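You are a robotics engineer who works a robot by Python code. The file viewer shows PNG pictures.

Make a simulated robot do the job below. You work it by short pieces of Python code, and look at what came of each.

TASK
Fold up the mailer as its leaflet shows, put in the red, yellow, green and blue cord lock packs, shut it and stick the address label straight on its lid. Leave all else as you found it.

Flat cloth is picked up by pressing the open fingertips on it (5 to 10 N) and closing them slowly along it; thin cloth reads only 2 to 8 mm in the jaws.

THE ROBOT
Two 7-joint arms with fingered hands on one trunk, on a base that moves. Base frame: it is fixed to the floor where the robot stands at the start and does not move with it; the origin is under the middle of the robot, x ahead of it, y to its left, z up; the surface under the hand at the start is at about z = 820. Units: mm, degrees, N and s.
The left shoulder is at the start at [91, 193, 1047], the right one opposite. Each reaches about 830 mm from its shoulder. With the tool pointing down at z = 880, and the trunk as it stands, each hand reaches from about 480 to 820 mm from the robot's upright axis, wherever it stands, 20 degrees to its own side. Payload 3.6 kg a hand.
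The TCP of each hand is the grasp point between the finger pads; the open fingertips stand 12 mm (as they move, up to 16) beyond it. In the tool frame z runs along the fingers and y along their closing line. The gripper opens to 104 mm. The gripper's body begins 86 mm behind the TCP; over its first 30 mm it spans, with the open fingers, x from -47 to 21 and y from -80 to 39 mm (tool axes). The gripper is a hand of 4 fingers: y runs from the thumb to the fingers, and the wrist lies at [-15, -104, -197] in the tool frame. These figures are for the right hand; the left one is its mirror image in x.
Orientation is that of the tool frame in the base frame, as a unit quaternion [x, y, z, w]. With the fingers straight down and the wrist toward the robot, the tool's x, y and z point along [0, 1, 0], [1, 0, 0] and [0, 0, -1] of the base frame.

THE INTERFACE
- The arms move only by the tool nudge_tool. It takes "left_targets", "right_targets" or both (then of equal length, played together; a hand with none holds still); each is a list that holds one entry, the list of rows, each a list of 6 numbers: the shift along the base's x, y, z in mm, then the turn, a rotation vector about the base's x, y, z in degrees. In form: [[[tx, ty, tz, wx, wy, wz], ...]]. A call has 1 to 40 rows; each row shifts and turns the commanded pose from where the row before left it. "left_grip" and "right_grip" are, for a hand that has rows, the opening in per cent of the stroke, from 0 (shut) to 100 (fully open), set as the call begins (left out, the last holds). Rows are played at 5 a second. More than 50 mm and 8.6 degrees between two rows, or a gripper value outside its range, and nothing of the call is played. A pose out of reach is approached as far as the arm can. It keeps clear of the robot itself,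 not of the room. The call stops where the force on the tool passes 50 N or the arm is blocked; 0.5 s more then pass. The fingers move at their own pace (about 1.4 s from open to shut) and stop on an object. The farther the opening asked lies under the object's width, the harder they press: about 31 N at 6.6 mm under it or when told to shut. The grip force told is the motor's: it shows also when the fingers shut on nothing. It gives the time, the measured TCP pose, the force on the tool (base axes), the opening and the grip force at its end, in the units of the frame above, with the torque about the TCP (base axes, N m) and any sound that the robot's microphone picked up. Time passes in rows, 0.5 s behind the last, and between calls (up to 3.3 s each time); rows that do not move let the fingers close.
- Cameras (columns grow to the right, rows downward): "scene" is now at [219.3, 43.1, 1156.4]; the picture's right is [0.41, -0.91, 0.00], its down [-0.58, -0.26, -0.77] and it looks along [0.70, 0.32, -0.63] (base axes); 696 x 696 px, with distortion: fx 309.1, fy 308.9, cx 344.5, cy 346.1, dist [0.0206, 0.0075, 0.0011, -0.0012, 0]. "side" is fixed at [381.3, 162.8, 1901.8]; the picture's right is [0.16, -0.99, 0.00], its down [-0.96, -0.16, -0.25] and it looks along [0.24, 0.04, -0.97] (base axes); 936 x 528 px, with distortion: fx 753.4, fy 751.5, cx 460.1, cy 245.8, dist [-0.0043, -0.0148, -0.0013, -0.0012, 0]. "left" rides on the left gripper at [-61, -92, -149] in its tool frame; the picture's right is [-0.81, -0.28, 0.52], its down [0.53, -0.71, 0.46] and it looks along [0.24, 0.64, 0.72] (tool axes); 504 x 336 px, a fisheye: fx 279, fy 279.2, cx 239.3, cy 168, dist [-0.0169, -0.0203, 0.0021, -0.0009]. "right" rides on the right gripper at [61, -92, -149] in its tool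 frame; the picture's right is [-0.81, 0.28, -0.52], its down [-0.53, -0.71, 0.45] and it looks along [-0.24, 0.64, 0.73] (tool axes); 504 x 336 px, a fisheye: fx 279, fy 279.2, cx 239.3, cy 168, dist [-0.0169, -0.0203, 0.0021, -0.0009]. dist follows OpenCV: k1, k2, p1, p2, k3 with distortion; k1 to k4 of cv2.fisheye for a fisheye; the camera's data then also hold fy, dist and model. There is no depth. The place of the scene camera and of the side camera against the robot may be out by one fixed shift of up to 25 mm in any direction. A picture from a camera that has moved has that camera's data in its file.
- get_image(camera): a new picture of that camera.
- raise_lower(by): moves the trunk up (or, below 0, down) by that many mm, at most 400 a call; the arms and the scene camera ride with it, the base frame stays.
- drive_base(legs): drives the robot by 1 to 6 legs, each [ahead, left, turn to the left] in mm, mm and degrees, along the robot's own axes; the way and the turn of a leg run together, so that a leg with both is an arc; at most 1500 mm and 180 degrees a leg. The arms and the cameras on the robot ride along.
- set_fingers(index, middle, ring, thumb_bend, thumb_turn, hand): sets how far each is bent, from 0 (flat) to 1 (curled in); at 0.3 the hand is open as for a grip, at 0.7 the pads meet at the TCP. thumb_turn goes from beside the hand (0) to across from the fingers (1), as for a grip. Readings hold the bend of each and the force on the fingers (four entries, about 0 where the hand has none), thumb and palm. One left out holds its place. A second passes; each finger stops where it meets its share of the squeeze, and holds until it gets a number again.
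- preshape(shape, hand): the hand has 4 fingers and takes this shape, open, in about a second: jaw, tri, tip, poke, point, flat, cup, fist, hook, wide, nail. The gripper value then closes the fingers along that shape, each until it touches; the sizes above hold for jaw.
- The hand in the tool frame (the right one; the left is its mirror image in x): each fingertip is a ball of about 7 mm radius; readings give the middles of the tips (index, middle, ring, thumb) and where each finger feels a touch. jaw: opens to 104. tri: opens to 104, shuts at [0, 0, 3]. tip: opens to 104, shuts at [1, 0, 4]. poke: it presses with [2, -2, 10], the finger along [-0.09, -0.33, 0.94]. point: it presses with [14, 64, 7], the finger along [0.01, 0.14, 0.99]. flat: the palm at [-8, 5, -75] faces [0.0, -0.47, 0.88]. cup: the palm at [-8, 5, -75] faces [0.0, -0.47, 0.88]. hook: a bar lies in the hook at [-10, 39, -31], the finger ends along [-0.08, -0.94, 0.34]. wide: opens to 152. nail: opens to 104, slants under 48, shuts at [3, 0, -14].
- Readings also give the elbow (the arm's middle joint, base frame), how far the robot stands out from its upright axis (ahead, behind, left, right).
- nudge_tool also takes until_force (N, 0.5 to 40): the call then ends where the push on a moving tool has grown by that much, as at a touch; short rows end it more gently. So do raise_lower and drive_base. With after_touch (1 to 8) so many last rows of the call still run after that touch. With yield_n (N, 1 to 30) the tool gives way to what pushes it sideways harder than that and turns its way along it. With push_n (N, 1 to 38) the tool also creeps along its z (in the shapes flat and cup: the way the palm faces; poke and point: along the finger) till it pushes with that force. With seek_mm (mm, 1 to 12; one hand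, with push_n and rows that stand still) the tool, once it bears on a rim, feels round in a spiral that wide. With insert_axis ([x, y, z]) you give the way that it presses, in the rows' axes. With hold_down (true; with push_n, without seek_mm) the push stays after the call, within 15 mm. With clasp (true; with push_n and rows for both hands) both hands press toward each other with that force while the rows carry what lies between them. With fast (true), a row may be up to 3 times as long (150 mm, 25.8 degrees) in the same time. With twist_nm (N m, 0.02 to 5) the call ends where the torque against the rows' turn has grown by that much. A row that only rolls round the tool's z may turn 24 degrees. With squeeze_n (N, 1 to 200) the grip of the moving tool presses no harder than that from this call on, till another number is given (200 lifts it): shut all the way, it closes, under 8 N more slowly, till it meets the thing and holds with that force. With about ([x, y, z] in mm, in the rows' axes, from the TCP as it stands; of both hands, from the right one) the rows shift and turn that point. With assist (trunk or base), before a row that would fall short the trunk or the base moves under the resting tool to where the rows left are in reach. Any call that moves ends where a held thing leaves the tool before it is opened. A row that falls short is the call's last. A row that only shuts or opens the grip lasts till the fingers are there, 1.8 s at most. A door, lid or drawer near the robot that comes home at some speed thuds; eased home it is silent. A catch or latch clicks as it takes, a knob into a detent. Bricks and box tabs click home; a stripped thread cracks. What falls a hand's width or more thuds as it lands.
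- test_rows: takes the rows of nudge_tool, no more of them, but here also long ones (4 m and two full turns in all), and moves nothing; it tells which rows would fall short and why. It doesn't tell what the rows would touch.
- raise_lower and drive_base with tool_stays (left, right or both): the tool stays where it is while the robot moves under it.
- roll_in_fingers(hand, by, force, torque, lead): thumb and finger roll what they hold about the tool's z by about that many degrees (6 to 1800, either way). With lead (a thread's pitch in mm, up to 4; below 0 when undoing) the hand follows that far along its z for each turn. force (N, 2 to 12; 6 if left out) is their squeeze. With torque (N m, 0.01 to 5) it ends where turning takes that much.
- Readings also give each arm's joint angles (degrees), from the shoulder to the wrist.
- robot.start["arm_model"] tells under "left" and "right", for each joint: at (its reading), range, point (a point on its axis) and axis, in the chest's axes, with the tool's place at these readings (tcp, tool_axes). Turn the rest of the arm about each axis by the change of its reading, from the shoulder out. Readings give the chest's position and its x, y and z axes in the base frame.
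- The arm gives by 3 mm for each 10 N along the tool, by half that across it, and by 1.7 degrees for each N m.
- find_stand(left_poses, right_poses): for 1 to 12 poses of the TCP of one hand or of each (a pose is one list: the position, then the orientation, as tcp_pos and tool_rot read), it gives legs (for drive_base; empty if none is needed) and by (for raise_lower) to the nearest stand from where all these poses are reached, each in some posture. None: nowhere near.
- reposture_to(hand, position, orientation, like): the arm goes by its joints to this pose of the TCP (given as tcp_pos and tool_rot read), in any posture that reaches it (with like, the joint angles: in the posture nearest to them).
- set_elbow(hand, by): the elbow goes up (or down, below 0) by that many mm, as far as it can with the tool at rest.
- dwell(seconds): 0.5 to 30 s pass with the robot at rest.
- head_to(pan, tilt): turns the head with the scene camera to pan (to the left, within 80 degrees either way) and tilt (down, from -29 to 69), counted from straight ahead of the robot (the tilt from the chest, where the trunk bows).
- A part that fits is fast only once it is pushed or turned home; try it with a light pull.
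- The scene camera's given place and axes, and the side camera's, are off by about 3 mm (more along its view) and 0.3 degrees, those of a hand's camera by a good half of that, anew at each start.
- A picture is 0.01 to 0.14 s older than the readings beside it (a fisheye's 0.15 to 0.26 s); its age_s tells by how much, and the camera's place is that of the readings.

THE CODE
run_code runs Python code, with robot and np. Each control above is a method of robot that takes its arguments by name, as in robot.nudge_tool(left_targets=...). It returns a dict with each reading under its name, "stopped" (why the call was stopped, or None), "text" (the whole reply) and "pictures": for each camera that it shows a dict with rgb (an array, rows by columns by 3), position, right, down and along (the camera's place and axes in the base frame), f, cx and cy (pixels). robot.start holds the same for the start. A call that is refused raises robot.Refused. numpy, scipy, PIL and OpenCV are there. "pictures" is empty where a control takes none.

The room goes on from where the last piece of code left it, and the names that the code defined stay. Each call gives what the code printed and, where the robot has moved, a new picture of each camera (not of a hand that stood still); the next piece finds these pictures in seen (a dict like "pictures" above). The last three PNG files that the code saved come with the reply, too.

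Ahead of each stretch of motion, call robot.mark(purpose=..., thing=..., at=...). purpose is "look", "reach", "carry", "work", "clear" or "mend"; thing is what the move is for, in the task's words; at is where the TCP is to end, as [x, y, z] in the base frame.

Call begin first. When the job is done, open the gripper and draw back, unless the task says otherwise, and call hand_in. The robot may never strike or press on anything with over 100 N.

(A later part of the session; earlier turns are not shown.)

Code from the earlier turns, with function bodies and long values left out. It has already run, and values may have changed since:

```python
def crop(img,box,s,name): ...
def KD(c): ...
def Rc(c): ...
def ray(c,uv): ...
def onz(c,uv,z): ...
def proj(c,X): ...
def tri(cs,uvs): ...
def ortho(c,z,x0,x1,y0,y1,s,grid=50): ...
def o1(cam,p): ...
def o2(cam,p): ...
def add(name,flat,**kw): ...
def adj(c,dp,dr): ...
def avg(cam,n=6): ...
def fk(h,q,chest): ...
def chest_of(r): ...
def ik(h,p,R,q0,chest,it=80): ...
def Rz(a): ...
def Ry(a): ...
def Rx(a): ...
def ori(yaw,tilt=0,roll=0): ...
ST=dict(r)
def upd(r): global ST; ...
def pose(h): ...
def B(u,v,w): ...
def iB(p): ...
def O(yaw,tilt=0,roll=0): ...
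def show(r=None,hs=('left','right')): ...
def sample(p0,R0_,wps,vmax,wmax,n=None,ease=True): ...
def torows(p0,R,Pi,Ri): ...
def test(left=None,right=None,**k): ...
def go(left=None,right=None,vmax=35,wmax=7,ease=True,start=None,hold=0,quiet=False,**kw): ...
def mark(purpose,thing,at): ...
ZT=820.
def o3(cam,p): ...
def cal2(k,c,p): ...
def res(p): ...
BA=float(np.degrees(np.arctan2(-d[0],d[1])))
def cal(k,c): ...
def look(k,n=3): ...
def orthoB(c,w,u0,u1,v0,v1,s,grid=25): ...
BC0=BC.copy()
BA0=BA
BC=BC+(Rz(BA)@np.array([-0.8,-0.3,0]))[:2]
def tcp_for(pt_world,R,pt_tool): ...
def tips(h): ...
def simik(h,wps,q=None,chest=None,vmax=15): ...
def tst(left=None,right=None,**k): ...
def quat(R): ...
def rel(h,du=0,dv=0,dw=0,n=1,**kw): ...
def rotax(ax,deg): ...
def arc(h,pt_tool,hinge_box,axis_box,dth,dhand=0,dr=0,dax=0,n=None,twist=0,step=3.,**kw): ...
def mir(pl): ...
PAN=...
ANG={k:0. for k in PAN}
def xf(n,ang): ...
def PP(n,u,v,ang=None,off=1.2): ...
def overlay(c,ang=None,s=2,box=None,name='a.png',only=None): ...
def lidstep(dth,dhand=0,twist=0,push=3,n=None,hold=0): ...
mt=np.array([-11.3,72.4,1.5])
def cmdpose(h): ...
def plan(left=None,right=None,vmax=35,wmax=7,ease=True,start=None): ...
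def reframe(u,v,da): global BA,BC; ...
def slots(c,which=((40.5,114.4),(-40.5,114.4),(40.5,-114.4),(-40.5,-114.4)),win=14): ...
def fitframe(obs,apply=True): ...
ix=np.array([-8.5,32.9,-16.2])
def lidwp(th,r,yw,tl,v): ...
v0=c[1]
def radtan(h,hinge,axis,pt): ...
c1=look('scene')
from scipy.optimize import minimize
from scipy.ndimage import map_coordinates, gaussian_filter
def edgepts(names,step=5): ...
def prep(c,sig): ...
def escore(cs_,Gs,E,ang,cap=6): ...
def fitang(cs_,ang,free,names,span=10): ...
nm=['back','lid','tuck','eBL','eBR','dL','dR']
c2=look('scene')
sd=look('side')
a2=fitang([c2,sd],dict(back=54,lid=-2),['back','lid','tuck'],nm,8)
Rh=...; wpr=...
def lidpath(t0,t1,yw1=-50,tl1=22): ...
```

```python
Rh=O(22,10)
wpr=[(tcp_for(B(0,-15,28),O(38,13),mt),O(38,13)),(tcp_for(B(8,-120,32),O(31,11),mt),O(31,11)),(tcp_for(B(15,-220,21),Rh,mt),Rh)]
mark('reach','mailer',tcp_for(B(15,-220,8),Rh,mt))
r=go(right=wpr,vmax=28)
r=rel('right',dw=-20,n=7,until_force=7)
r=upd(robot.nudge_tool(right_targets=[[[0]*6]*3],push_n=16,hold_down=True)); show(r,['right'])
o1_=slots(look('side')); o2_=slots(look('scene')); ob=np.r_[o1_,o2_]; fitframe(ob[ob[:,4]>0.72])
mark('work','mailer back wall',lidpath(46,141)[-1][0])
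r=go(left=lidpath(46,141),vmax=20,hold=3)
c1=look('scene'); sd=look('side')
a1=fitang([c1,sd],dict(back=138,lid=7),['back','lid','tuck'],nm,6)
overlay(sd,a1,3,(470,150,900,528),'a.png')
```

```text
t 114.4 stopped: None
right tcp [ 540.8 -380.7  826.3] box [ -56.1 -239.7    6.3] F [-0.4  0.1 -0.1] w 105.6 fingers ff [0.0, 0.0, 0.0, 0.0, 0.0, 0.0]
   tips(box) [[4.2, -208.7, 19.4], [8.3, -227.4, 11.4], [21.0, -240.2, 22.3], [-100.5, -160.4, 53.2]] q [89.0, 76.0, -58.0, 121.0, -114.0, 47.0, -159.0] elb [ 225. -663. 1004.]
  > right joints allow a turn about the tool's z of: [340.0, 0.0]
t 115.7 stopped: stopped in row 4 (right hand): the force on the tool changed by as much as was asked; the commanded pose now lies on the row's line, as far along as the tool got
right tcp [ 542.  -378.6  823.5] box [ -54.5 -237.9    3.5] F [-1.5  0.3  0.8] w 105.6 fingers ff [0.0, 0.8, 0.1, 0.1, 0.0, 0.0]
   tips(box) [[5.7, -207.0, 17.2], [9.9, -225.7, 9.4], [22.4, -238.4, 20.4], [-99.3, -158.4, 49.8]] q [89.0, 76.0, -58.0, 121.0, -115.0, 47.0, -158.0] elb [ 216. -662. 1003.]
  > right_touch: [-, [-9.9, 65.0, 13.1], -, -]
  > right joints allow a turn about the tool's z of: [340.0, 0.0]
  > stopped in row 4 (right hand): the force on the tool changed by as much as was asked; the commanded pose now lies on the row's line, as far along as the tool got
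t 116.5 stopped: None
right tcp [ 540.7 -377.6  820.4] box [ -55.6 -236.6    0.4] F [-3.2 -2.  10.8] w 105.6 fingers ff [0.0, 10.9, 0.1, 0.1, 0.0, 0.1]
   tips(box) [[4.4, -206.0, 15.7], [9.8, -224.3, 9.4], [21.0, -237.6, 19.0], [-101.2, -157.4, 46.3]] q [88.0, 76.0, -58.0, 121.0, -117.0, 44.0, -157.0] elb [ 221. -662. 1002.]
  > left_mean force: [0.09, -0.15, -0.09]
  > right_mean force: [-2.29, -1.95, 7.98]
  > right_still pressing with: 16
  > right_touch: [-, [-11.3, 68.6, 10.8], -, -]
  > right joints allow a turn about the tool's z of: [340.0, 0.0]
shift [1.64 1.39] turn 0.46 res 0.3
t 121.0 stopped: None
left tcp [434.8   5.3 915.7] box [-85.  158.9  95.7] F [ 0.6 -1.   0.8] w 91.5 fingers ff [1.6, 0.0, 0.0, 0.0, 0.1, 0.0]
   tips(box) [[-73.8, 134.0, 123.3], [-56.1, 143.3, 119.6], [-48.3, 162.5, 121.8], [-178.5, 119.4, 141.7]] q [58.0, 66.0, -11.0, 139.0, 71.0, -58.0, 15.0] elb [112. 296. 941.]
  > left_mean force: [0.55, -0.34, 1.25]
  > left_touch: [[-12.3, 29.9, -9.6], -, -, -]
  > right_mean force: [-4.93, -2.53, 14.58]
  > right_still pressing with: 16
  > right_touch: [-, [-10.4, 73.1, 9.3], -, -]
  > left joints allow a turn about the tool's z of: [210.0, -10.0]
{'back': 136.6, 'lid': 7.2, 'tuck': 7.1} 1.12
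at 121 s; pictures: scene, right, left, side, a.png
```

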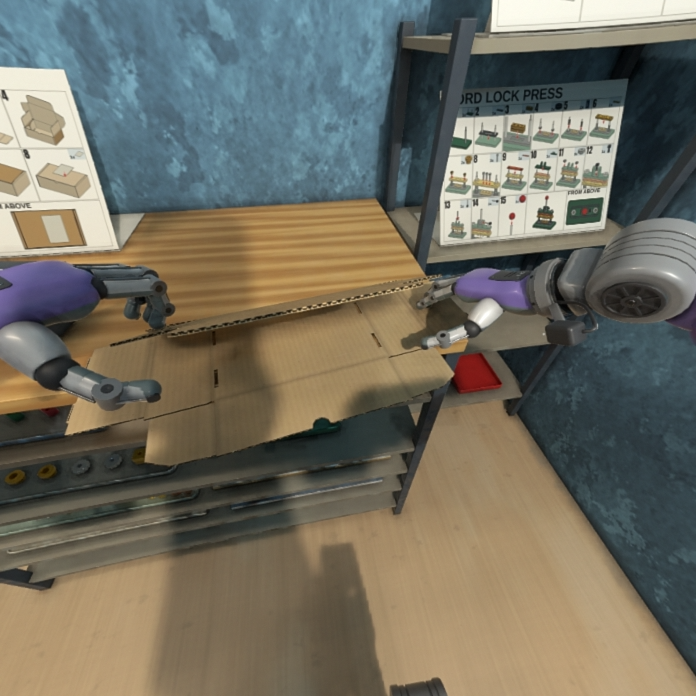

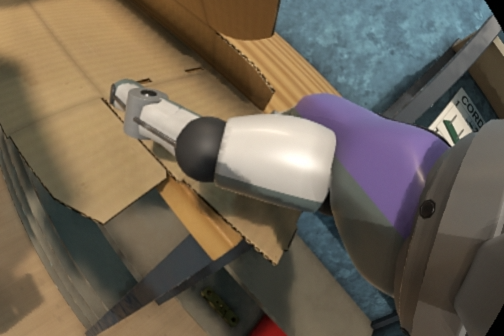

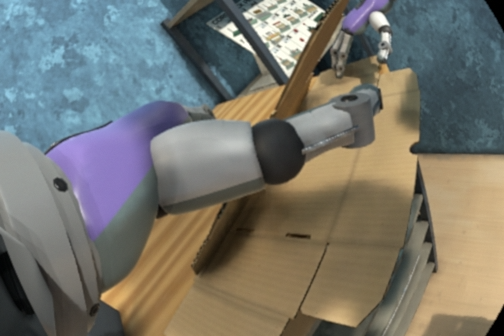

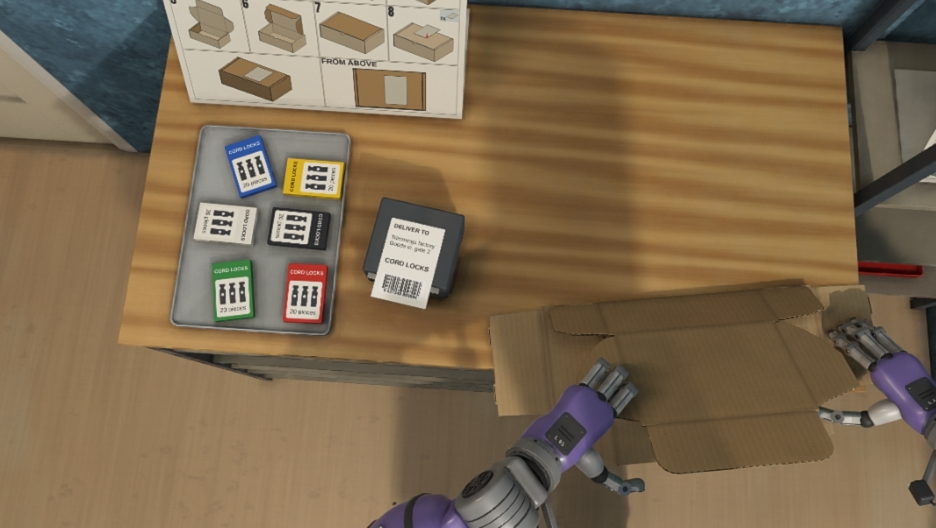

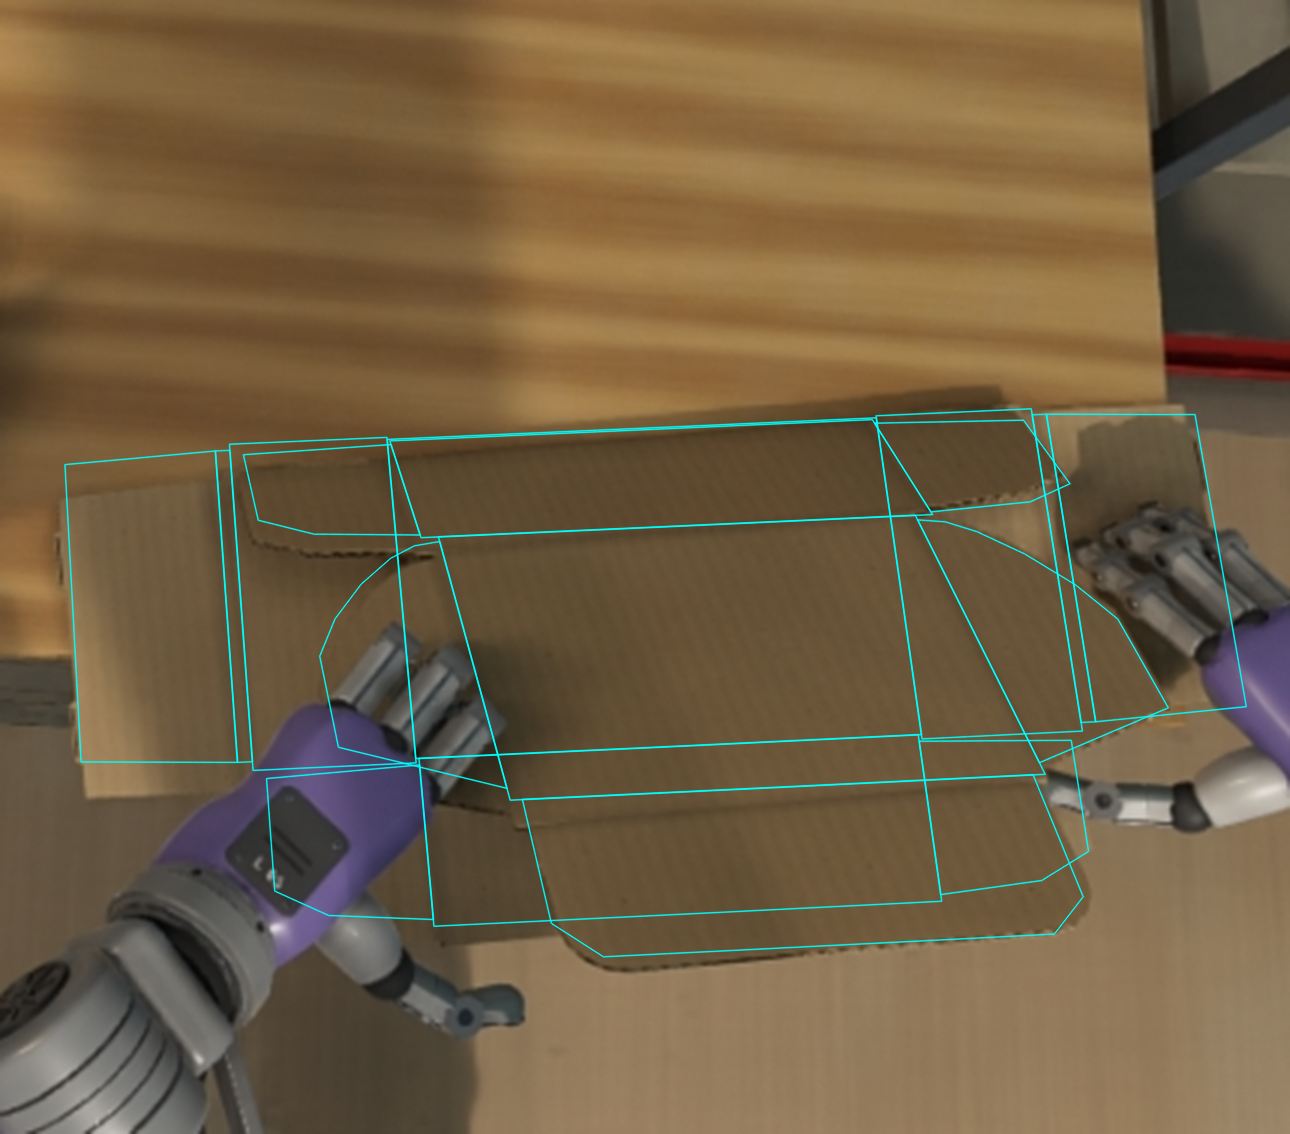

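```python
allp=list(PAN)
def commit(a):
    reframe(a.get('du',0),a.get('dv',0),a.get('yaw',0))
    for k in a:
        if k in ANG: ANG[k]=a[k]
a1=fitang([c1,sd],dict(back=135,lid=10,yaw=2,du=-7),['yaw','du','dv','back','lid','tuck'],allp,5); commit(a1)
overlay(sd,ANG,3,(470,150,900,528),'a.png')
print(iB(tips('left')[0]))
wp=[lidwp(t,194,np.interp(t,[46,85,112,145],[-5,-15,-28,-50]),np.interp(t,[46,85,112,145],[10,14,18,22]),v0+2) for t in(130,118,106,94,82,70)]
mark('work','mailer back wall',wp[-1][0])
r=go(left=wp,vmax=25)
c2=look('scene'); sd=look('side')
a2=fitang([c2,sd],dict(back=78,lid=0),['yaw','du','dv','back','lid','tuck'],allp,10)
commit(a2); overlay(c2,ANG,2,(0,0,520,480),'b.png')
```

```text
{'yaw': 2.0, 'du': -4.6, 'dv': 0.1, 'back': 135.8, 'lid': 7.7, 'tuck': 7.4} 1.11
[-64.54 136.2  123.3 ]
t 123.8 stopped: None
left tcp [623.5  38.  980.8] box [116.3 148.4 160.8] F [-0.1 -0.1 -0.5] w 91.2 fingers ff [0.1, 0.0, 0.0, 0.1, 0.0, 0.0]
   tips(box) [[143.3, 133.9, 183.8], [152.2, 152.0, 179.2], [147.8, 172.1, 182.7], [71.2, 60.4, 212.4]] q [104.0, 34.0, -39.0, 100.0, 41.0, -92.0, 36.0] elb [303. 192. 971.]
  > right_still pressing with: 16
  > right_touch: [-, [-8.9, 73.1, 8.9], -, -]
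  > left joints allow a turn about the tool's z of: [110.0, -130.0]
{'yaw': 0.0, 'du': 0.6, 'dv': 4.2, 'back': 70.8, 'lid': 2.0, 'tuck': 3.0} 1.18
at 124 s; pictures: scene, left, side, a.png, b.png
```

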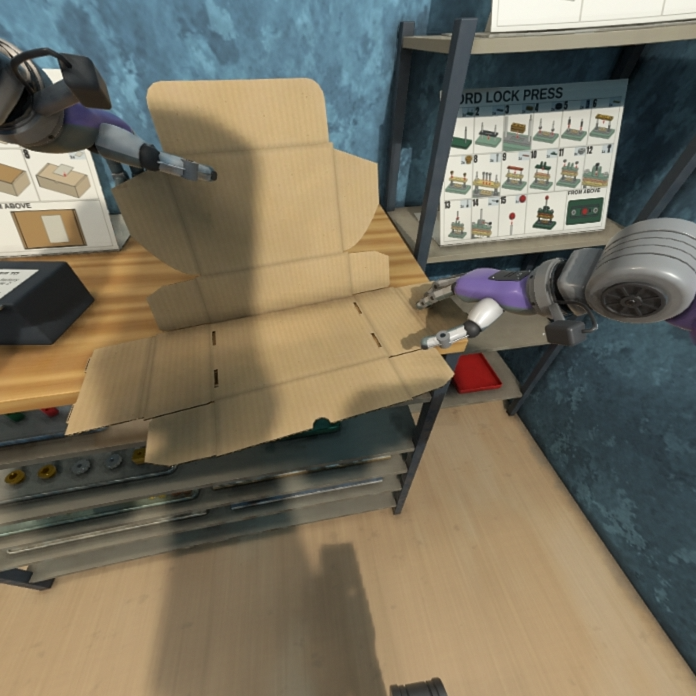

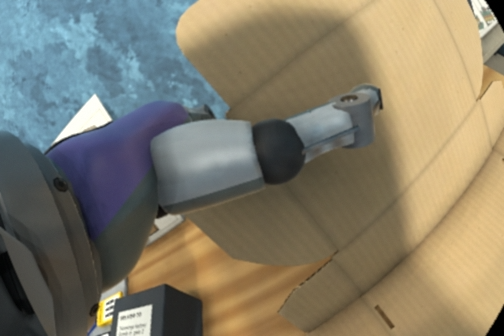

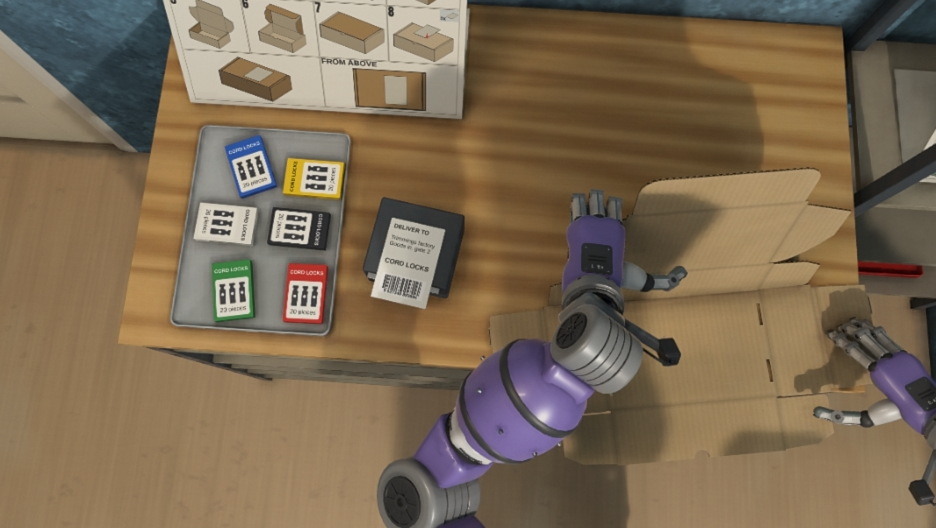

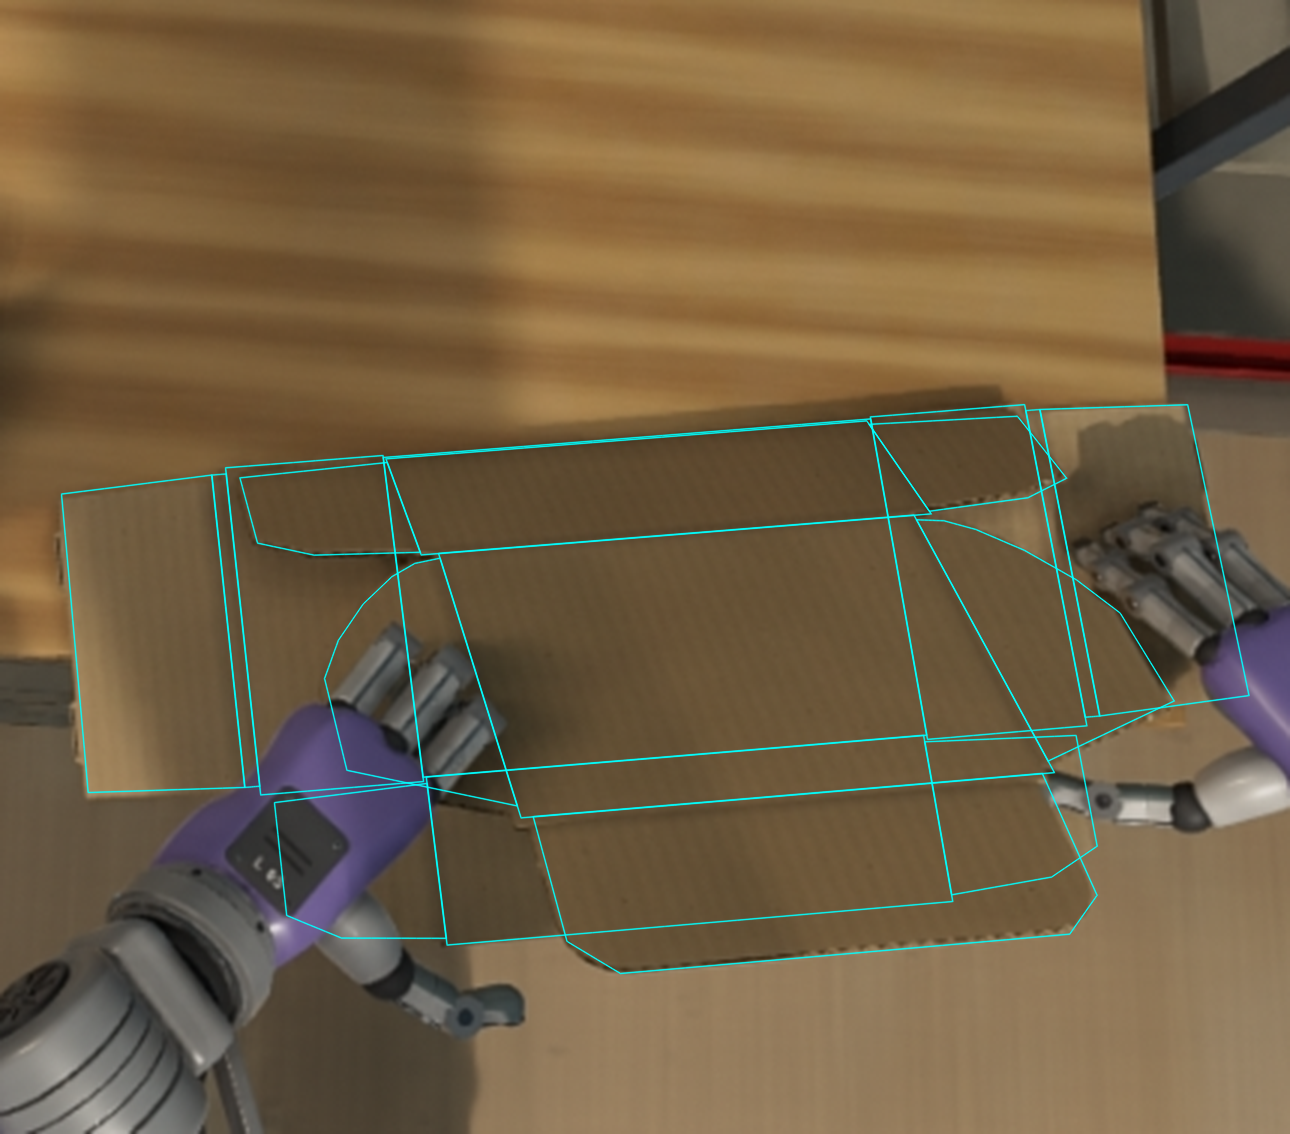

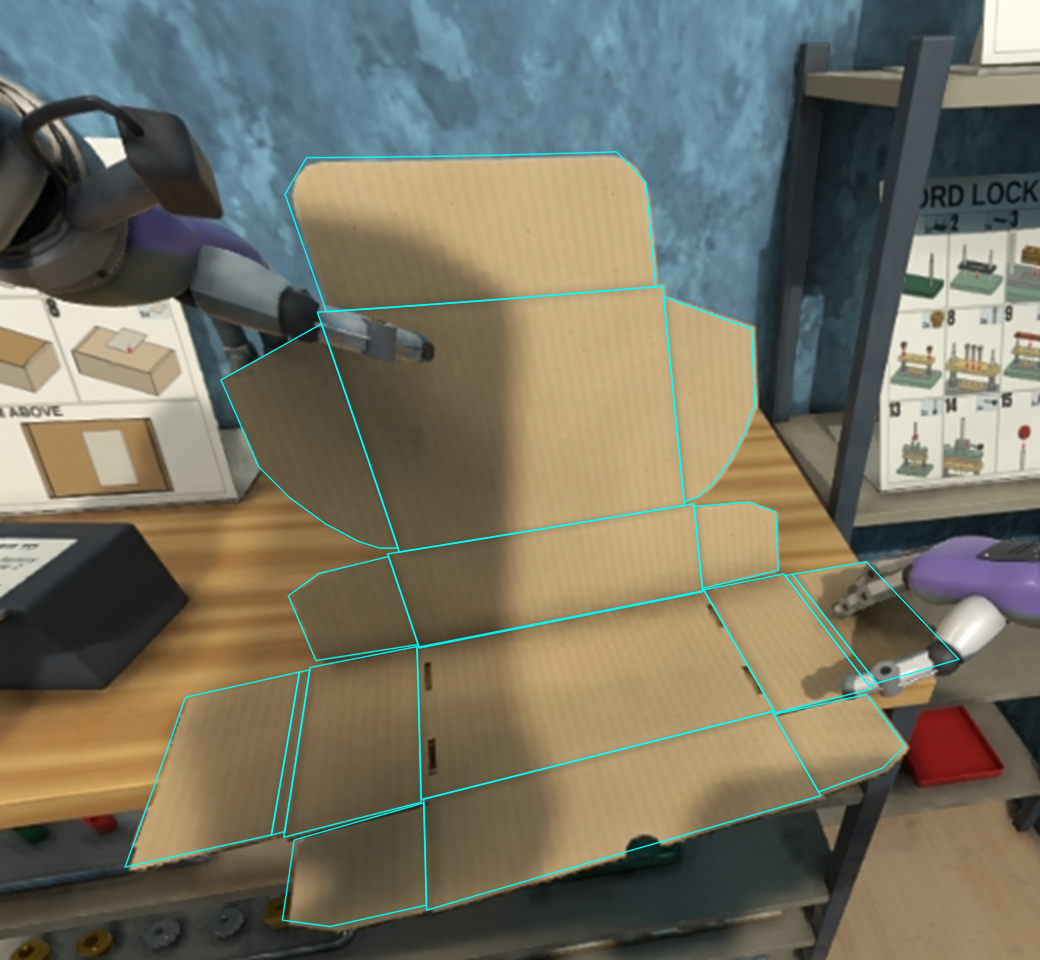

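```python
o1_=slots(sd); o2_=slots(c2); ob=np.r_[o1_,o2_]; fitframe(ob[ob[:,4]>0.72])
def old2box(u,v): return iB(np.r_[BC0,ZT]+Rz(BA0)@np.array([u,v,0.]))[:2]
print(BC,BA,'edge',old2box(-200,300),old2box(-200,100),old2box(-200,-279),old2box(0,-279),'printer',old2box(-98,317),old2box(25,303),'label',old2box(-132,347),'post',old2box(75,-289))
print('robot',iB([*ST['robot x, y, heading'][:2],820]),ST['robot x, y, heading'][2]-BA)
JT=np.array([[6.7,57.6,3.0],[-10.6,59.5,4.6],[-27.9,59.5,0.0],[-0.3,-59.8,2.1]])
def jt(h): return JT*[(-1 if h=='left' else 1),1,1]
def chest_at(u,v,da=0,dz=0):
    R=Rz(BA+da); return B(u,v,0)*[1,1,0]+R@np.array([75.1,0.2,1058.7+dz]), R@np.array(robot.start['chest axes']).T
def keyposes(h):
    sg=1 if h=='left' else -1; m=jt(h)[1]; K={}
    def k(n,u,v,w,yw,tl): R=O(-sg*yw,tl); K.setdefault(n,[]).append((tcp_for(B(u,sg*v,w),R,m),R))
    if h=='left':
        k('f',-140,60,-12,50,55);k('f',-125,60,35,50,45);k('f',-85,60,62,50,28);k('f',-25,60,45,55,10)
    k('f',70,215,90,65,10);k('f',120,185,45,65,10);k('f',85,175,45,65,10);k('f',40,130,50,60,10);k('f',55,75,50,45,10)
    k('f',-30,170,100,30,10);k('f',-100,170,45,20,10);k('f',-45,128,50,60,10);k('f',-40,80,50,90,10)
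    k('f',-45,285,20,60,45);k('f',-45,262,-12,60,55);k('f',-25,205,112,75,40);k('f',0,125,140,90,28);k('f',0,56,74,90,15);k('f',0,66,42,90,5);k('f',0,104,20,90,0)
    k('f',25,45,10,85,0)
    return K['f']
def chain(h,wps,q0,chest):
    q,e,a,pts=ik(h,*wps[0],q0,chest); out=[(q.round(),e+3*a)]
    for w in wps[1:]:
        p0,R0_,_,_=fk(h,q,chest); Pi,Ri=sample(p0,R0_,[w],25,6,None,False); worst=0
        for p,R in zip(Pi,Ri): q,e,a,pts=ik(h,p,R,q,chest,it=14); worst=max(worst,e+3*a)
        out.append((q.round(),worst))
    return out
for st in((-555,45,-8),(-560,0,0),(-520,0,0)):
    chs=chest_at(*st); print(st)
    for h,q0 in(('left',[50,45,-10,120,70,-50,15]),('right',[80,30,-40,80,-76,61,-48]),('right',[80,30,-40,80,76,-61,48]),('right',[80,30,40,80,-76,-61,48])):
        o=chain(h,keyposes(h),q0,chs); print(' ',h,[int(x[1]) for x in o],o[-2][0])
```

```text
shift [-1.13 -2.38] turn 0.14 res 0.5
[ 544.87 -132.17] 13.914365601244059 edge [  1.36 327.3 ] [-27.84 129.45] [ -83.18 -245.49] [ 114.67 -274.7 ] printer [104.75 329.23] [224.39 297.42] label [ 75.49 363.87] post [ 187.41 -295.54]
robot [-552.82   73.05    0.  ] -8.11436560124406
(-555, 45, -8)
  left [0, 37, 61, 0, 0, 0, 0, 0, 0, 0, 213, 0, 0, 0, 0, 0, 0, 0, 0, 0, 0] [ 95.  53. -48.  96. 100. -82. -46.]
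  right [0, 0, 0, 0, 36, 36, 28, 0, 0, 0, 0, 0, 0, 0, 0, 0, 0] [121.  41. -84.  76. -61.  76. 114.]
  right [0, 0, 0, 0, 0, 0, 37, 0, 0, 0, 0, 0, 0, 0, 0, 0, 0] [107.  37. -60.  76. 104. -87. -62.]
  right [244, 269, 240, 214, 327, 250, 243, 161, 149, 123, 145, 156, 196, 183, 184, 171, 218] [148. -23. 128.  79. -93. -96. 172.]
(-560, 0, 0)
  left [0, 0, 0, 0, 0, 0, 0, 0, 0, 0, 111, 0, 0, 0, 0, 0, 0, 0, 0, 0, 0] [102.  45. -55.  86. 102. -85. -54.]
  right [0, 0, 0, 0, 62, 50, 55, 0, 0, 0, 0, 0, 0, 0, 0, 0, 0] [118.  50. -80.  86. -64.  73. 122.]
  right [0, 0, 0, 0, 0, 0, 112, 0, 0, 0, 0, 0, 0, 0, 0, 0, 0] [102.  45. -55.  86. 102. -85. -54.]
  right [0, 0, 0, 0, 0, 0, 112, 0, 0, 0, 0, 0, 0, 0, 0, 0, 0] [102.  45. -55.  86. 102. -85. -54.]
(-520, 0, 0)
  left [0, 35, 68, 0, 0, 0, 0, 0, 0, 0, 227, 0, 0, 0, 0, 0, 0, 0, 0, 0, 0] [ 98.  51. -52.  98. 103. -83. -49.]
  right [0, 0, 0, 0, 72, 86, 106, 0, 0, 0, 0, 0, 0, 0, 0, 0, 0] [116.  56. -78.  98. -66.  71. 127.]
  right [0, 0, 0, 0, 0, 0, 227, 0, 0, 0, 0, 0, 0, 0, 0, 0, 0] [ 98.  51. -52.  98. 103. -83. -49.]
  right [0, 0, 0, 0, 0, 0, 227, 0, 0, 0, 0, 0, 0, 0, 0, 0, 0] [ 98.  51. -52.  98. 103. -83. -49.]
at 124 s; pictures: none, as the robot has not moved
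```

```python
chs=chest_at(-572,0,0); chn=chest_of(ST)
# right hand lifts clear first; then (after the drive) flips
Rc_=O(22,10); pc=tcp_for(B(-20,-250,150),Rc_,mt)
qc=simik('right',[(pc,Rc_)])[0]; print(qc)
Rh=O(85,0); mR=jt('right')[1]
for tg in((25,-60,120),(10,-120,170)):
    ph=tcp_for(B(*tg),Rh,mR)
    qg=ik('right',ph,Rh,[95,53,-48,96,100,-82,-46],chs)[0]; print(qg)
    for t in np.linspace(0,1,9):
        p,R,pts,_=fk('right',qc+(qg-qc)*t,chs); print(round(t,2),iB(p+R@mR).round(),iB(p+R@JT[3]).round(),iB(pts[5]).round(),iB(pts[3]).round())
```

```text
[ 109.   82.  -56.  120.  -89.   60. -171.]
[120.09  37.32 -62.32  77.18 106.48 -86.43 -43.62]
0.0 [ -12. -245.  137.] [-119. -296.  120.] [-178. -350.  308.] [-411. -498.  224.]
0.12 [   3. -152.  226.] [-111. -177.  199.] [-150. -345.  310.] [-383. -490.  217.]
0.25 [  35. -131.  332.] [ -85. -137.  330.] [-123. -337.  311.] [-355. -479.  212.]
0.38 [  92. -168.  397.] [ -20. -181.  436.] [ -96. -326.  313.] [-328. -465.  209.]
0.5 [ 160. -217.  389.] [  72. -264.  454.] [ -70. -311.  314.] [-302. -449.  208.]
0.62 [ 207. -235.  313.] [ 148. -320.  374.] [ -46. -294.  316.] [-277. -430.  208.]
0.75 [ 203. -201.  212.] [ 166. -309.  247.] [ -24. -273.  317.] [-255. -409.  209.]
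0.88 [ 136. -130.  136.] [ 108. -245.  148.] [  -3. -250.  320.] [-235. -386.  212.]
1.0 [ 25. -60. 120.] [   4. -178.  122.] [  15. -224.  322.] [-217. -361.  216.]
[126.19  43.64 -62.5   75.54 112.45 -93.16 -46.63]
0.0 [ -12. -245.  137.] [-119. -296.  120.] [-178. -350.  308.] [-411. -498.  224.]
0.12 [   5. -158.  237.] [-109. -182.  207.] [-153. -350.  315.] [-387. -491.  220.]
0.25 [  38. -150.  352.] [ -82. -150.  346.] [-128. -348.  321.] [-362. -482.  217.]
0.38 [  94. -203.  423.] [ -20. -209.  458.] [-104. -343.  328.] [-338. -471.  217.]
0.5 [ 159. -269.  414.] [  65. -308.  478.] [ -80. -336.  336.] [-315. -459.  219.]
0.62 [ 200. -296.  337.] [ 133. -374.  399.] [ -58. -326.  344.] [-293. -444.  223.]
0.75 [ 191. -263.  238.] [ 145. -367.  277.] [ -37. -314.  353.] [-273. -427.  228.]
0.88 [ 121. -189.  172.] [  89. -304.  187.] [ -18. -300.  362.] [-254. -409.  235.]
1.0 [  10. -120.  170.] [ -11. -238.  172.] [   0. -284.  372.] [-237. -389.  244.]
at 124 s; pictures: none, as the robot has not moved
```

```python
def jpath(h,qa,qb,chest,pr=True):
    out=[]
    p0=fk(h,qa,chest)[0];p1=fk(h,qb,chest)[0];dev=0
    for t in np.linspace(0,1,9):
        p,R,pts,_=fk(h,qa+(qb-qa)*t,chest); d=p-p0; e=(p1-p0)/np.linalg.norm(p1-p0); s_=np.clip(d@e,0,np.linalg.norm(p1-p0)); dev=max(dev,np.linalg.norm(d-s_*e))
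        if pr: print(round(t,2),iB(p+R@jt(h)[1]).round(),iB(p+R@JT[3]).round(),iB(pts[5]).round(),iB(pts[3]).round())
    print('dev',round(dev))
for (tgc,ywc,tlc),(tg,yw,tl) in ((((-70,-230,130),25,25),((-110,-190,170),70,35)),(((-70,-230,130),25,25),((-130,-200,150),85,20)),(((-70,-230,130),25,10),((-60,-170,170),85,10))):
    Rc_=O(ywc,tlc); pc=tcp_for(B(*tgc),Rc_,mt); o=simik('right',[(pc,Rc_)]); qc=o[0]; print(o)
    Rh=O(yw,tl); ph=tcp_for(B(*tg),Rh,mR)
    qg=ik('right',ph,Rh,[95,63,-48,116,70,-52,0],chs)[0]; print(qg); jpath('right',qc,qg,chs)
```

```text
(array([  88.,  103.,  -57.,  135.,  -88.,   20., -172.]), np.float64(23.4), array([ 106., -687., 1093.]))
[110.86  93.47 -73.33 114.95 157.07 -51.43 -72.88]
0.0 [ -63. -233.  114.] [-165. -276.   68.] [-255. -366.  228.] [-508. -502.  268.]
0.12 [ -46. -222.  165.] [-162. -212.  137.] [-247. -374.  229.] [-504. -503.  262.]
0.25 [ -16. -251.  205.] [-126. -212.  229.] [-239. -382.  230.] [-501. -504.  256.]
0.38 [  12. -301.  209.] [ -73. -274.  288.] [-231. -390.  232.] [-496. -505.  251.]
0.5 [  24. -342.  174.] [ -27. -362.  280.] [-223. -398.  233.] [-492. -505.  246.]
0.62 [  12. -346.  122.] [ -12. -423.  211.] [-215. -406.  235.] [-487. -505.  242.]
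0.75 [ -22. -308.   87.] [ -36. -421.  124.] [-207. -413.  236.] [-481. -506.  238.]
0.88 [ -67. -245.   99.] [ -90. -360.   76.] [-199. -420.  239.] [-476. -506.  235.]
1.0 [-110. -190.  170.] [-154. -280.  104.] [-191. -427.  241.] [-470. -506.  233.]
dev 201
(array([  88.,  103.,  -57.,  135.,  -88.,   20., -172.]), np.float64(23.4), array([ 106., -687., 1093.]))
[ 68.89  69.15  -8.52 105.29 128.05 -87.7  -52.17]
0.0 [ -63. -233.  114.] [-165. -276.   68.] [-255. -366.  228.] [-508. -502.  268.]
0.12 [ -27. -214.  203.] [-139. -202.  162.] [-235. -366.  239.] [-488. -504.  257.]
0.25 [  16. -250.  276.] [ -95. -204.  280.] [-216. -367.  250.] [-470. -505.  245.]
0.38 [  54. -318.  296.] [ -42. -280.  357.] [-199. -369.  260.] [-453. -505.  232.]
0.5 [  76. -375.  256.] [   4. -383.  352.] [-184. -374.  270.] [-437. -503.  217.]
0.62 [  71. -385.  181.] [  22. -450.  270.] [-171. -381.  277.] [-424. -499.  201.]
0.75 [  32. -338.  116.] [  -0. -442.  165.] [-160. -392.  283.] [-412. -495.  183.]
0.88 [ -38. -260.  102.] [ -63. -377.  103.] [-152. -406.  285.] [-401. -489.  166.]
1.0 [-130. -200.  150.] [-150. -312.  112.] [-145. -423.  284.] [-393. -482.  147.]
dev 280
(array([ 102.,   92.,  -54.,  130.,  -86.,   53., -172.]), np.float64(1.7), array([ 152., -686., 1063.]))
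[110.42  60.96 -47.4   92.45 121.43 -89.9  -47.67]
0.0 [ -64. -238.  115.] [-169. -293.   98.] [-223. -349.  287.] [-462. -505.  238.]
0.12 [ -45. -164.  213.] [-160. -187.  186.] [-203. -354.  295.] [-443. -504.  230.]
0.25 [  -9. -167.  323.] [-128. -163.  323.] [-184. -359.  302.] [-424. -501.  224.]
0.38 [  45. -230.  388.] [ -66. -230.  431.] [-164. -362.  310.] [-404. -496.  218.]
0.5 [ 100. -302.  376.] [  10. -338.  447.] [-145. -365.  317.] [-385. -491.  213.]
0.62 [ 130. -335.  301.] [  68. -414.  366.] [-127. -367.  323.] [-366. -483.  209.]
0.75 [ 114. -306.  211.] [  73. -413.  246.] [-108. -368.  330.] [-347. -475.  206.]
0.88 [  46. -235.  158.] [  16. -350.  161.] [ -90. -368.  335.] [-329. -466.  203.]
1.0 [ -60. -170.  170.] [ -81. -287.  152.] [ -73. -366.  340.] [-311. -455.  202.]
dev 294
at 124 s; pictures: none, as the robot has not moved
```

```python
for tg in((-10,-150,140),(-30,-170,150)):
  for yw in(25,35,45):
    for tl in(25,35):
        Rc_=O(yw,tl); wp=[(tcp_for(B(5,-215,50),O(22,12),mt),O(22,12)),(tcp_for(B(*tg),Rc_,mt),Rc_)]
        print(tg,yw,tl,simik('right',wp)[:2],end=' '); tst(right=wp)
```

```text
(-10, -150, 140) 25 25 (array([ 107.,   80.,  -67.,  134., -119.,   39., -146.]), np.float64(0.0)) 6 ['every row is in reach']
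(-10, -150, 140) 25 35 (array([  94.,   83.,  -64.,  136., -143.,   26., -130.]), np.float64(0.0)) 7 ['every row is in reach']
(-10, -150, 140) 35 25 (array([ 105.,   80.,  -65.,  126.,  -93.,   34., -172.]), np.float64(16.1)) 6 ['right hand would fall short: row 5 (row 5: joint 7 at its end (1 is at the shoulder); short by 16.0 mm and 3.0 degrees; another posture of the arm reaches the last pose; with assist the robot looks for a place from which the rows are in reach)']
(-10, -150, 140) 35 35 (array([ 104.,   84.,  -74.,  127.,  -96.,   15., -172.]), np.float64(25.1)) 7 ['every row is in reach']
(-10, -150, 140) 45 25 (array([  70.,   65.,  -19.,  116.,  -83.,   56., -172.]), np.float64(100.8)) 7 ['right hand would fall short: row 4, 5, 6, 7 (row 4: joint 7 at its end (1 is at the shoulder); short by 18.0 mm and 5.0 degrees; another posture of the arm reaches the last pose; with assist the robot looks for a place from which the rows are in reach)']
(-10, -150, 140) 45 35 (array([  55.,   49.,    1.,  116.,  -87.,   60., -172.]), np.float64(129.4)) 8 ['right hand would fall short: row 4, 5, 6, 7, 8 (row 4: joint 7 at its end (1 is at the shoulder); short by 12.0 mm and 4.0 degrees; another posture of the arm reaches the last pose; with assist the robot looks for a place from which the rows are in reach)']
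(-30, -170, 150) 25 25 (array([ 105.,   86.,  -63.,  136., -111.,   37., -152.]), np.float64(0.0)) 6 ['every row is in reach']
(-30, -170, 150) 25 35 (array([  96.,   90.,  -65.,  138., -137.,   21., -134.]), np.float64(0.0)) 7 ['every row is in reach']
(-30, -170, 150) 35 25 (array([ 100.,   86.,  -59.,  127.,  -84.,   34., -172.]), np.float64(42.7)) 6 ['right hand would fall short: row 4, 5, 6 (row 4: joint 7 at its end (1 is at the shoulder); short by 6.0 mm and 1.0 degrees; another posture of the arm reaches the last pose; with assist the robot looks for a place from which the rows are in reach)']
(-30, -170, 150) 35 35 (array([  95.,   89.,  -63.,  128.,  -78.,   16., -172.]), np.float64(83.9)) 7 ['right hand would fall short: row 5, 6, 7 (row 5: joint 7 at its end (1 is at the shoulder); short by 15.0 mm and 5.0 degrees; another posture of the arm reaches the last pose; with assist the robot looks for a place from which the rows are in reach)']
(-30, -170, 150) 45 25 (array([  62.,   64.,   -6.,  117.,  -81.,   62., -172.]), np.float64(107.6)) 7 ['right hand would fall short: row 4, 5, 6, 7 (row 4: joint 7 at its end (1 is at the shoulder); short by 21.0 mm and 6.0 degrees; another posture of the arm reaches the last pose; with assist the robot looks for a place from which the rows are in reach)']
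(-30, -170, 150) 45 35 (array([  52.,   46.,   10.,  117.,  -86.,   68., -172.]), np.float64(132.3)) 8 ['right hand would fall short: row 4, 5, 6, 7 (row 4: joint 7 at its end (1 is at the shoulder); short by 13.0 mm and 4.0 degrees; another posture of the arm reaches the last pose; with assist the robot looks for a place from which the rows are in reach)']
at 124 s; pictures: scene, side
```

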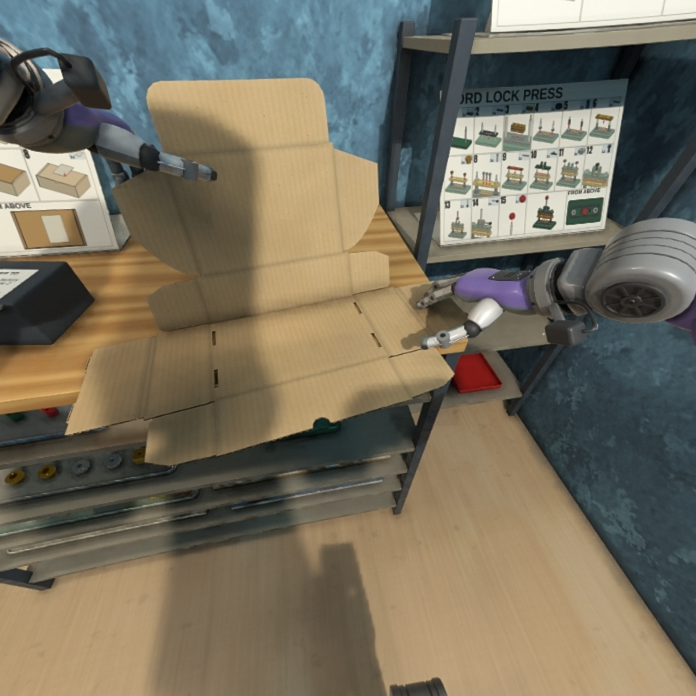

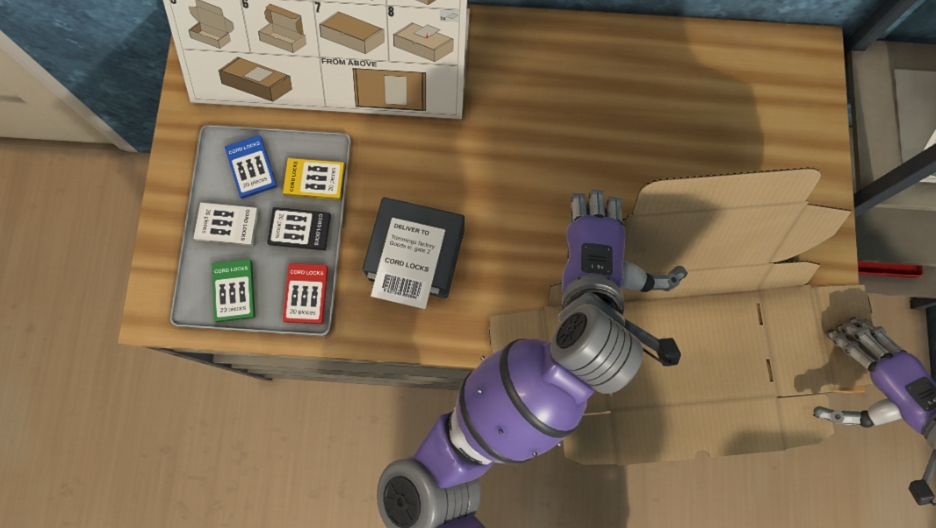

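```python
Rc_=O(29,37); wpr=[(tcp_for(B(5,-215,55),O(22,12),mt),O(22,12)),(tcp_for(B(-25,-170,180),Rc_,mt),Rc_)]
wpl=[(tcp_for(B(146,150,218),O(-12,13),ix),O(-12,13)),(tcp_for(B(95,205,232),O(-22,16),ix),O(-22,16)),(tcp_for(B(-20,200,200),O(-42,28),ix),O(-42,28))]
tst(left=wpl,right=wpr)
mark('clear','mailer',wpl[-1][0])
r=go(left=wpl,right=wpr,vmax=30,right_grip=100)
r=upd(robot.preshape(shape='jaw',hand='left'))
x,y,hd=ST['robot x, y, heading']; tg=B(-572,0,0)[:2]; d=Rz(-(hd+BA)/2)[:2,:2]@(tg-[x,y])
mark('reach','mailer front wall',B(-150,60,0))
r=upd(robot.drive_base(legs=[[float(d[0]),float(d[1]),float(BA-hd)]])); show(); print(iB([*r['robot x, y, heading'][:2],820]),r['robot x, y, heading'][2]-BA); print(r['left_fingertips'],r['right_fingertips'])
q=np.array(r['right_joint angles']); qf=q+[0,0,0,0,180,-2*q[5],180]; ch=chest_of(r)
for tg,yw,tl in(((-5,-130,165),45,28),((0,-110,160),55,20)):
    Rh=O(yw,tl); ph=tcp_for(B(*tg),Rh,mR); qg=ik('right',ph,Rh,qf,ch)[0]; print(qg); jpath('right',q,qg,ch)
```

```text
9 ['every row is in reach']
t 126.5 stopped: None
left tcp [464.7  73.7 990. ] box [-28.3 219.1 170. ] F [-0.5 -0.5  0.6] w 91.2 fingers ff [0.0, 0.0, 0.0, 0.1, 0.1, 0.0]
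   tips(box) [[-18.1, 197.6, 200.1], [-0.4, 208.0, 197.2], [5.6, 227.9, 198.5], [-121.8, 174.7, 211.5]] q [58.0, 66.0, 4.0, 131.0, 79.0, -62.0, 10.0] elb [112. 296. 948.]
right tcp [ 509.9 -334.4  951.6] box [ -82.6 -187.9  131.6] F [ 0.6  0.6 -0.4] w 100.5 jaw ff [0.0, 0.1, 0.0, 0.1, 0.1, 0.0]
   tips(box) [[-44.3, -159.1, 161.9], [-33.7, -173.1, 162.9], [-25.6, -187.9, 166.9], [-124.3, -211.2, 95.2]] q [87.0, 90.0, -52.0, 134.0, -110.0, 18.0, -159.0] elb [ 162. -683. 1049.]
  > left joints allow a turn about the tool's z of: [190.0, -140.0]
  > right joints allow a turn about the tool's z of: [0.0, 0.0]
t 129.2 stopped: None
left tcp [421.6  62.6 991.3] box [-72.8 218.7 171.3] F [-0.1  0.5 -0.2] w 103.9 jaw ff [0.0, 0.1, 0.0, 0.0, 0.0, 0.0]
   tips(box) [[-32.3, 183.2, 196.5], [-21.9, 197.5, 195.1], [-13.5, 212.8, 199.8], [-116.5, 247.5, 142.1]] q [58.0, 66.0, 4.0, 131.0, 79.0, -62.0, 10.0] elb [ 39. 235. 947.]
right tcp [ 523.  -335.7  952.9] box [ -70.2 -192.3  132.9] F [-0.5 -0.3 -0.2] w 100.3 jaw ff [0.1, 0.0, 0.1, 0.0, 0.0, 0.1]
   tips(box) [[-36.0, -158.2, 164.7], [-23.9, -170.8, 164.1], [-13.8, -184.3, 168.1], [-108.3, -221.3, 96.6]] q [87.0, 90.0, -52.0, 134.0, -110.0, 18.0, -159.0] elb [ 228. -728. 1050.]
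[-570.42   -0.06    0.  ] 0.18563439875594057
[[-6.7, 59.0, 2.8], [10.9, 58.9, 4.4], [28.3, 59.7, -0.4], [-0.6, -59.9, 1.3]] [[6.4, 57.4, 2.5], [-11.0, 58.7, 4.1], [-27.9, 60.9, 0.7], [0.1, -60.1, 1.2]]
[ 89.06  73.83 -41.55 125.24  86.7  -41.34   3.26]
0.0 [ -23. -169.  164.] [-108. -220.   95.] [-221. -325.  230.] [-449. -503.  230.]
0.12 [ -29. -142.  205.] [-139. -147.  159.] [-214. -322.  234.] [-440. -502.  224.]
0.25 [ -21. -138.  248.] [-140. -127.  258.] [-207. -319.  238.] [-432. -501.  218.]
0.38 [  -2. -152.  277.] [-103. -165.  340.] [-201. -316.  243.] [-423. -499.  212.]
0.5 [  21. -172.  284.] [ -45. -234.  363.] [-194. -314.  247.] [-414. -497.  207.]
0.62 [  40. -187.  267.] [   6. -291.  315.] [-188. -311.  252.] [-406. -495.  201.]
0.75 [  47. -187.  233.] [  20. -304.  225.] [-182. -308.  257.] [-397. -492.  196.]
0.88 [  33. -167.  194.] [ -14. -265.  143.] [-177. -305.  261.] [-389. -489.  191.]
1.0 [  -5. -130.  165.] [ -88. -198.  111.] [-171. -303.  266.] [-380. -486.  186.]
dev 190
[ 94.78  62.17 -39.44 114.5   95.69 -60.08 -10.08]
0.0 [ -23. -169.  164.] [-108. -220.   95.] [-221. -325.  230.] [-449. -503.  230.]
0.12 [ -20. -142.  224.] [-128. -145.  172.] [-207. -322.  237.] [-434. -501.  220.]
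0.25 [  -1. -149.  284.] [-120. -132.  284.] [-194. -319.  244.] [-419. -498.  210.]
0.38 [  30. -180.  319.] [ -77. -185.  371.] [-181. -316.  251.] [-403. -494.  201.]
0.5 [  66. -215.  316.] [ -15. -268.  387.] [-169. -312.  259.] [-388. -489.  193.]
0.62 [  91. -232.  279.] [  38. -328.  327.] [-157. -308.  268.] [-373. -483.  186.]
0.75 [  94. -217.  225.] [  51. -329.  227.] [-146. -304.  276.] [-357. -476.  179.]
0.88 [  64. -171.  178.] [  11. -273.  144.] [-135. -300.  285.] [-342. -468.  173.]
1.0 [  -0. -110.  160.] [ -73. -197.  122.] [-124. -295.  294.] [-327. -459.  167.]
dev 236
at 129 s; pictures: scene, right, left, side
```

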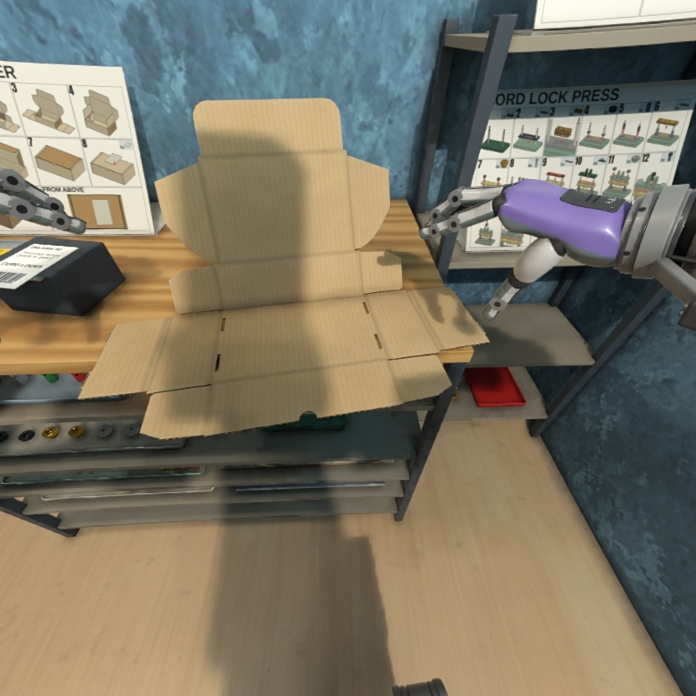

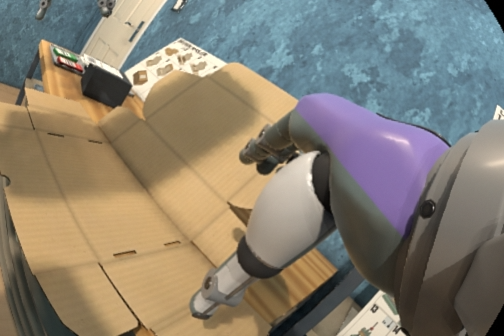

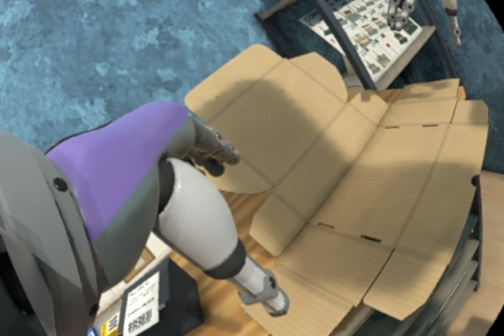

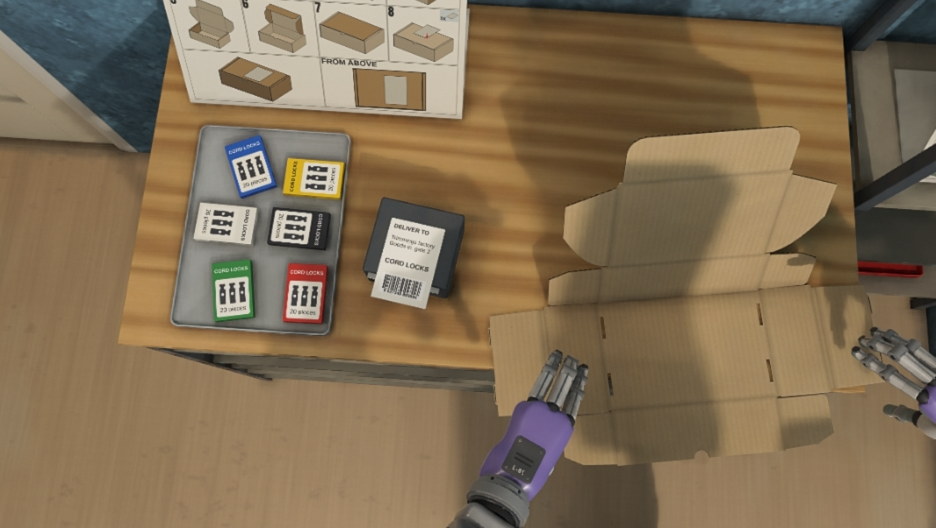

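```python
c2=look('scene'); sd=look('side'); cl=look('left'); cr=look('right')
a2=fitang([c2,sd,cl,cr],{**ANG,'back':62,'lid':0,'tuck':0},['yaw','du','dv','back','lid','tuck'],allp,8)
commit(a2); overlay(c2,ANG,2.4,(40,60,540,460),'a.png'); overlay(sd,ANG,3,(470,100,900,480),'b.png'); overlay(cl,ANG,2.4,None,'c.png')
```

```text
{'yaw': -0.1, 'du': 1.1, 'dv': 2.5, 'back': 57.6, 'lid': 3.7, 'tuck': -4.3} 2.444
at 129 s; pictures: a.png, b.png, c.png
```

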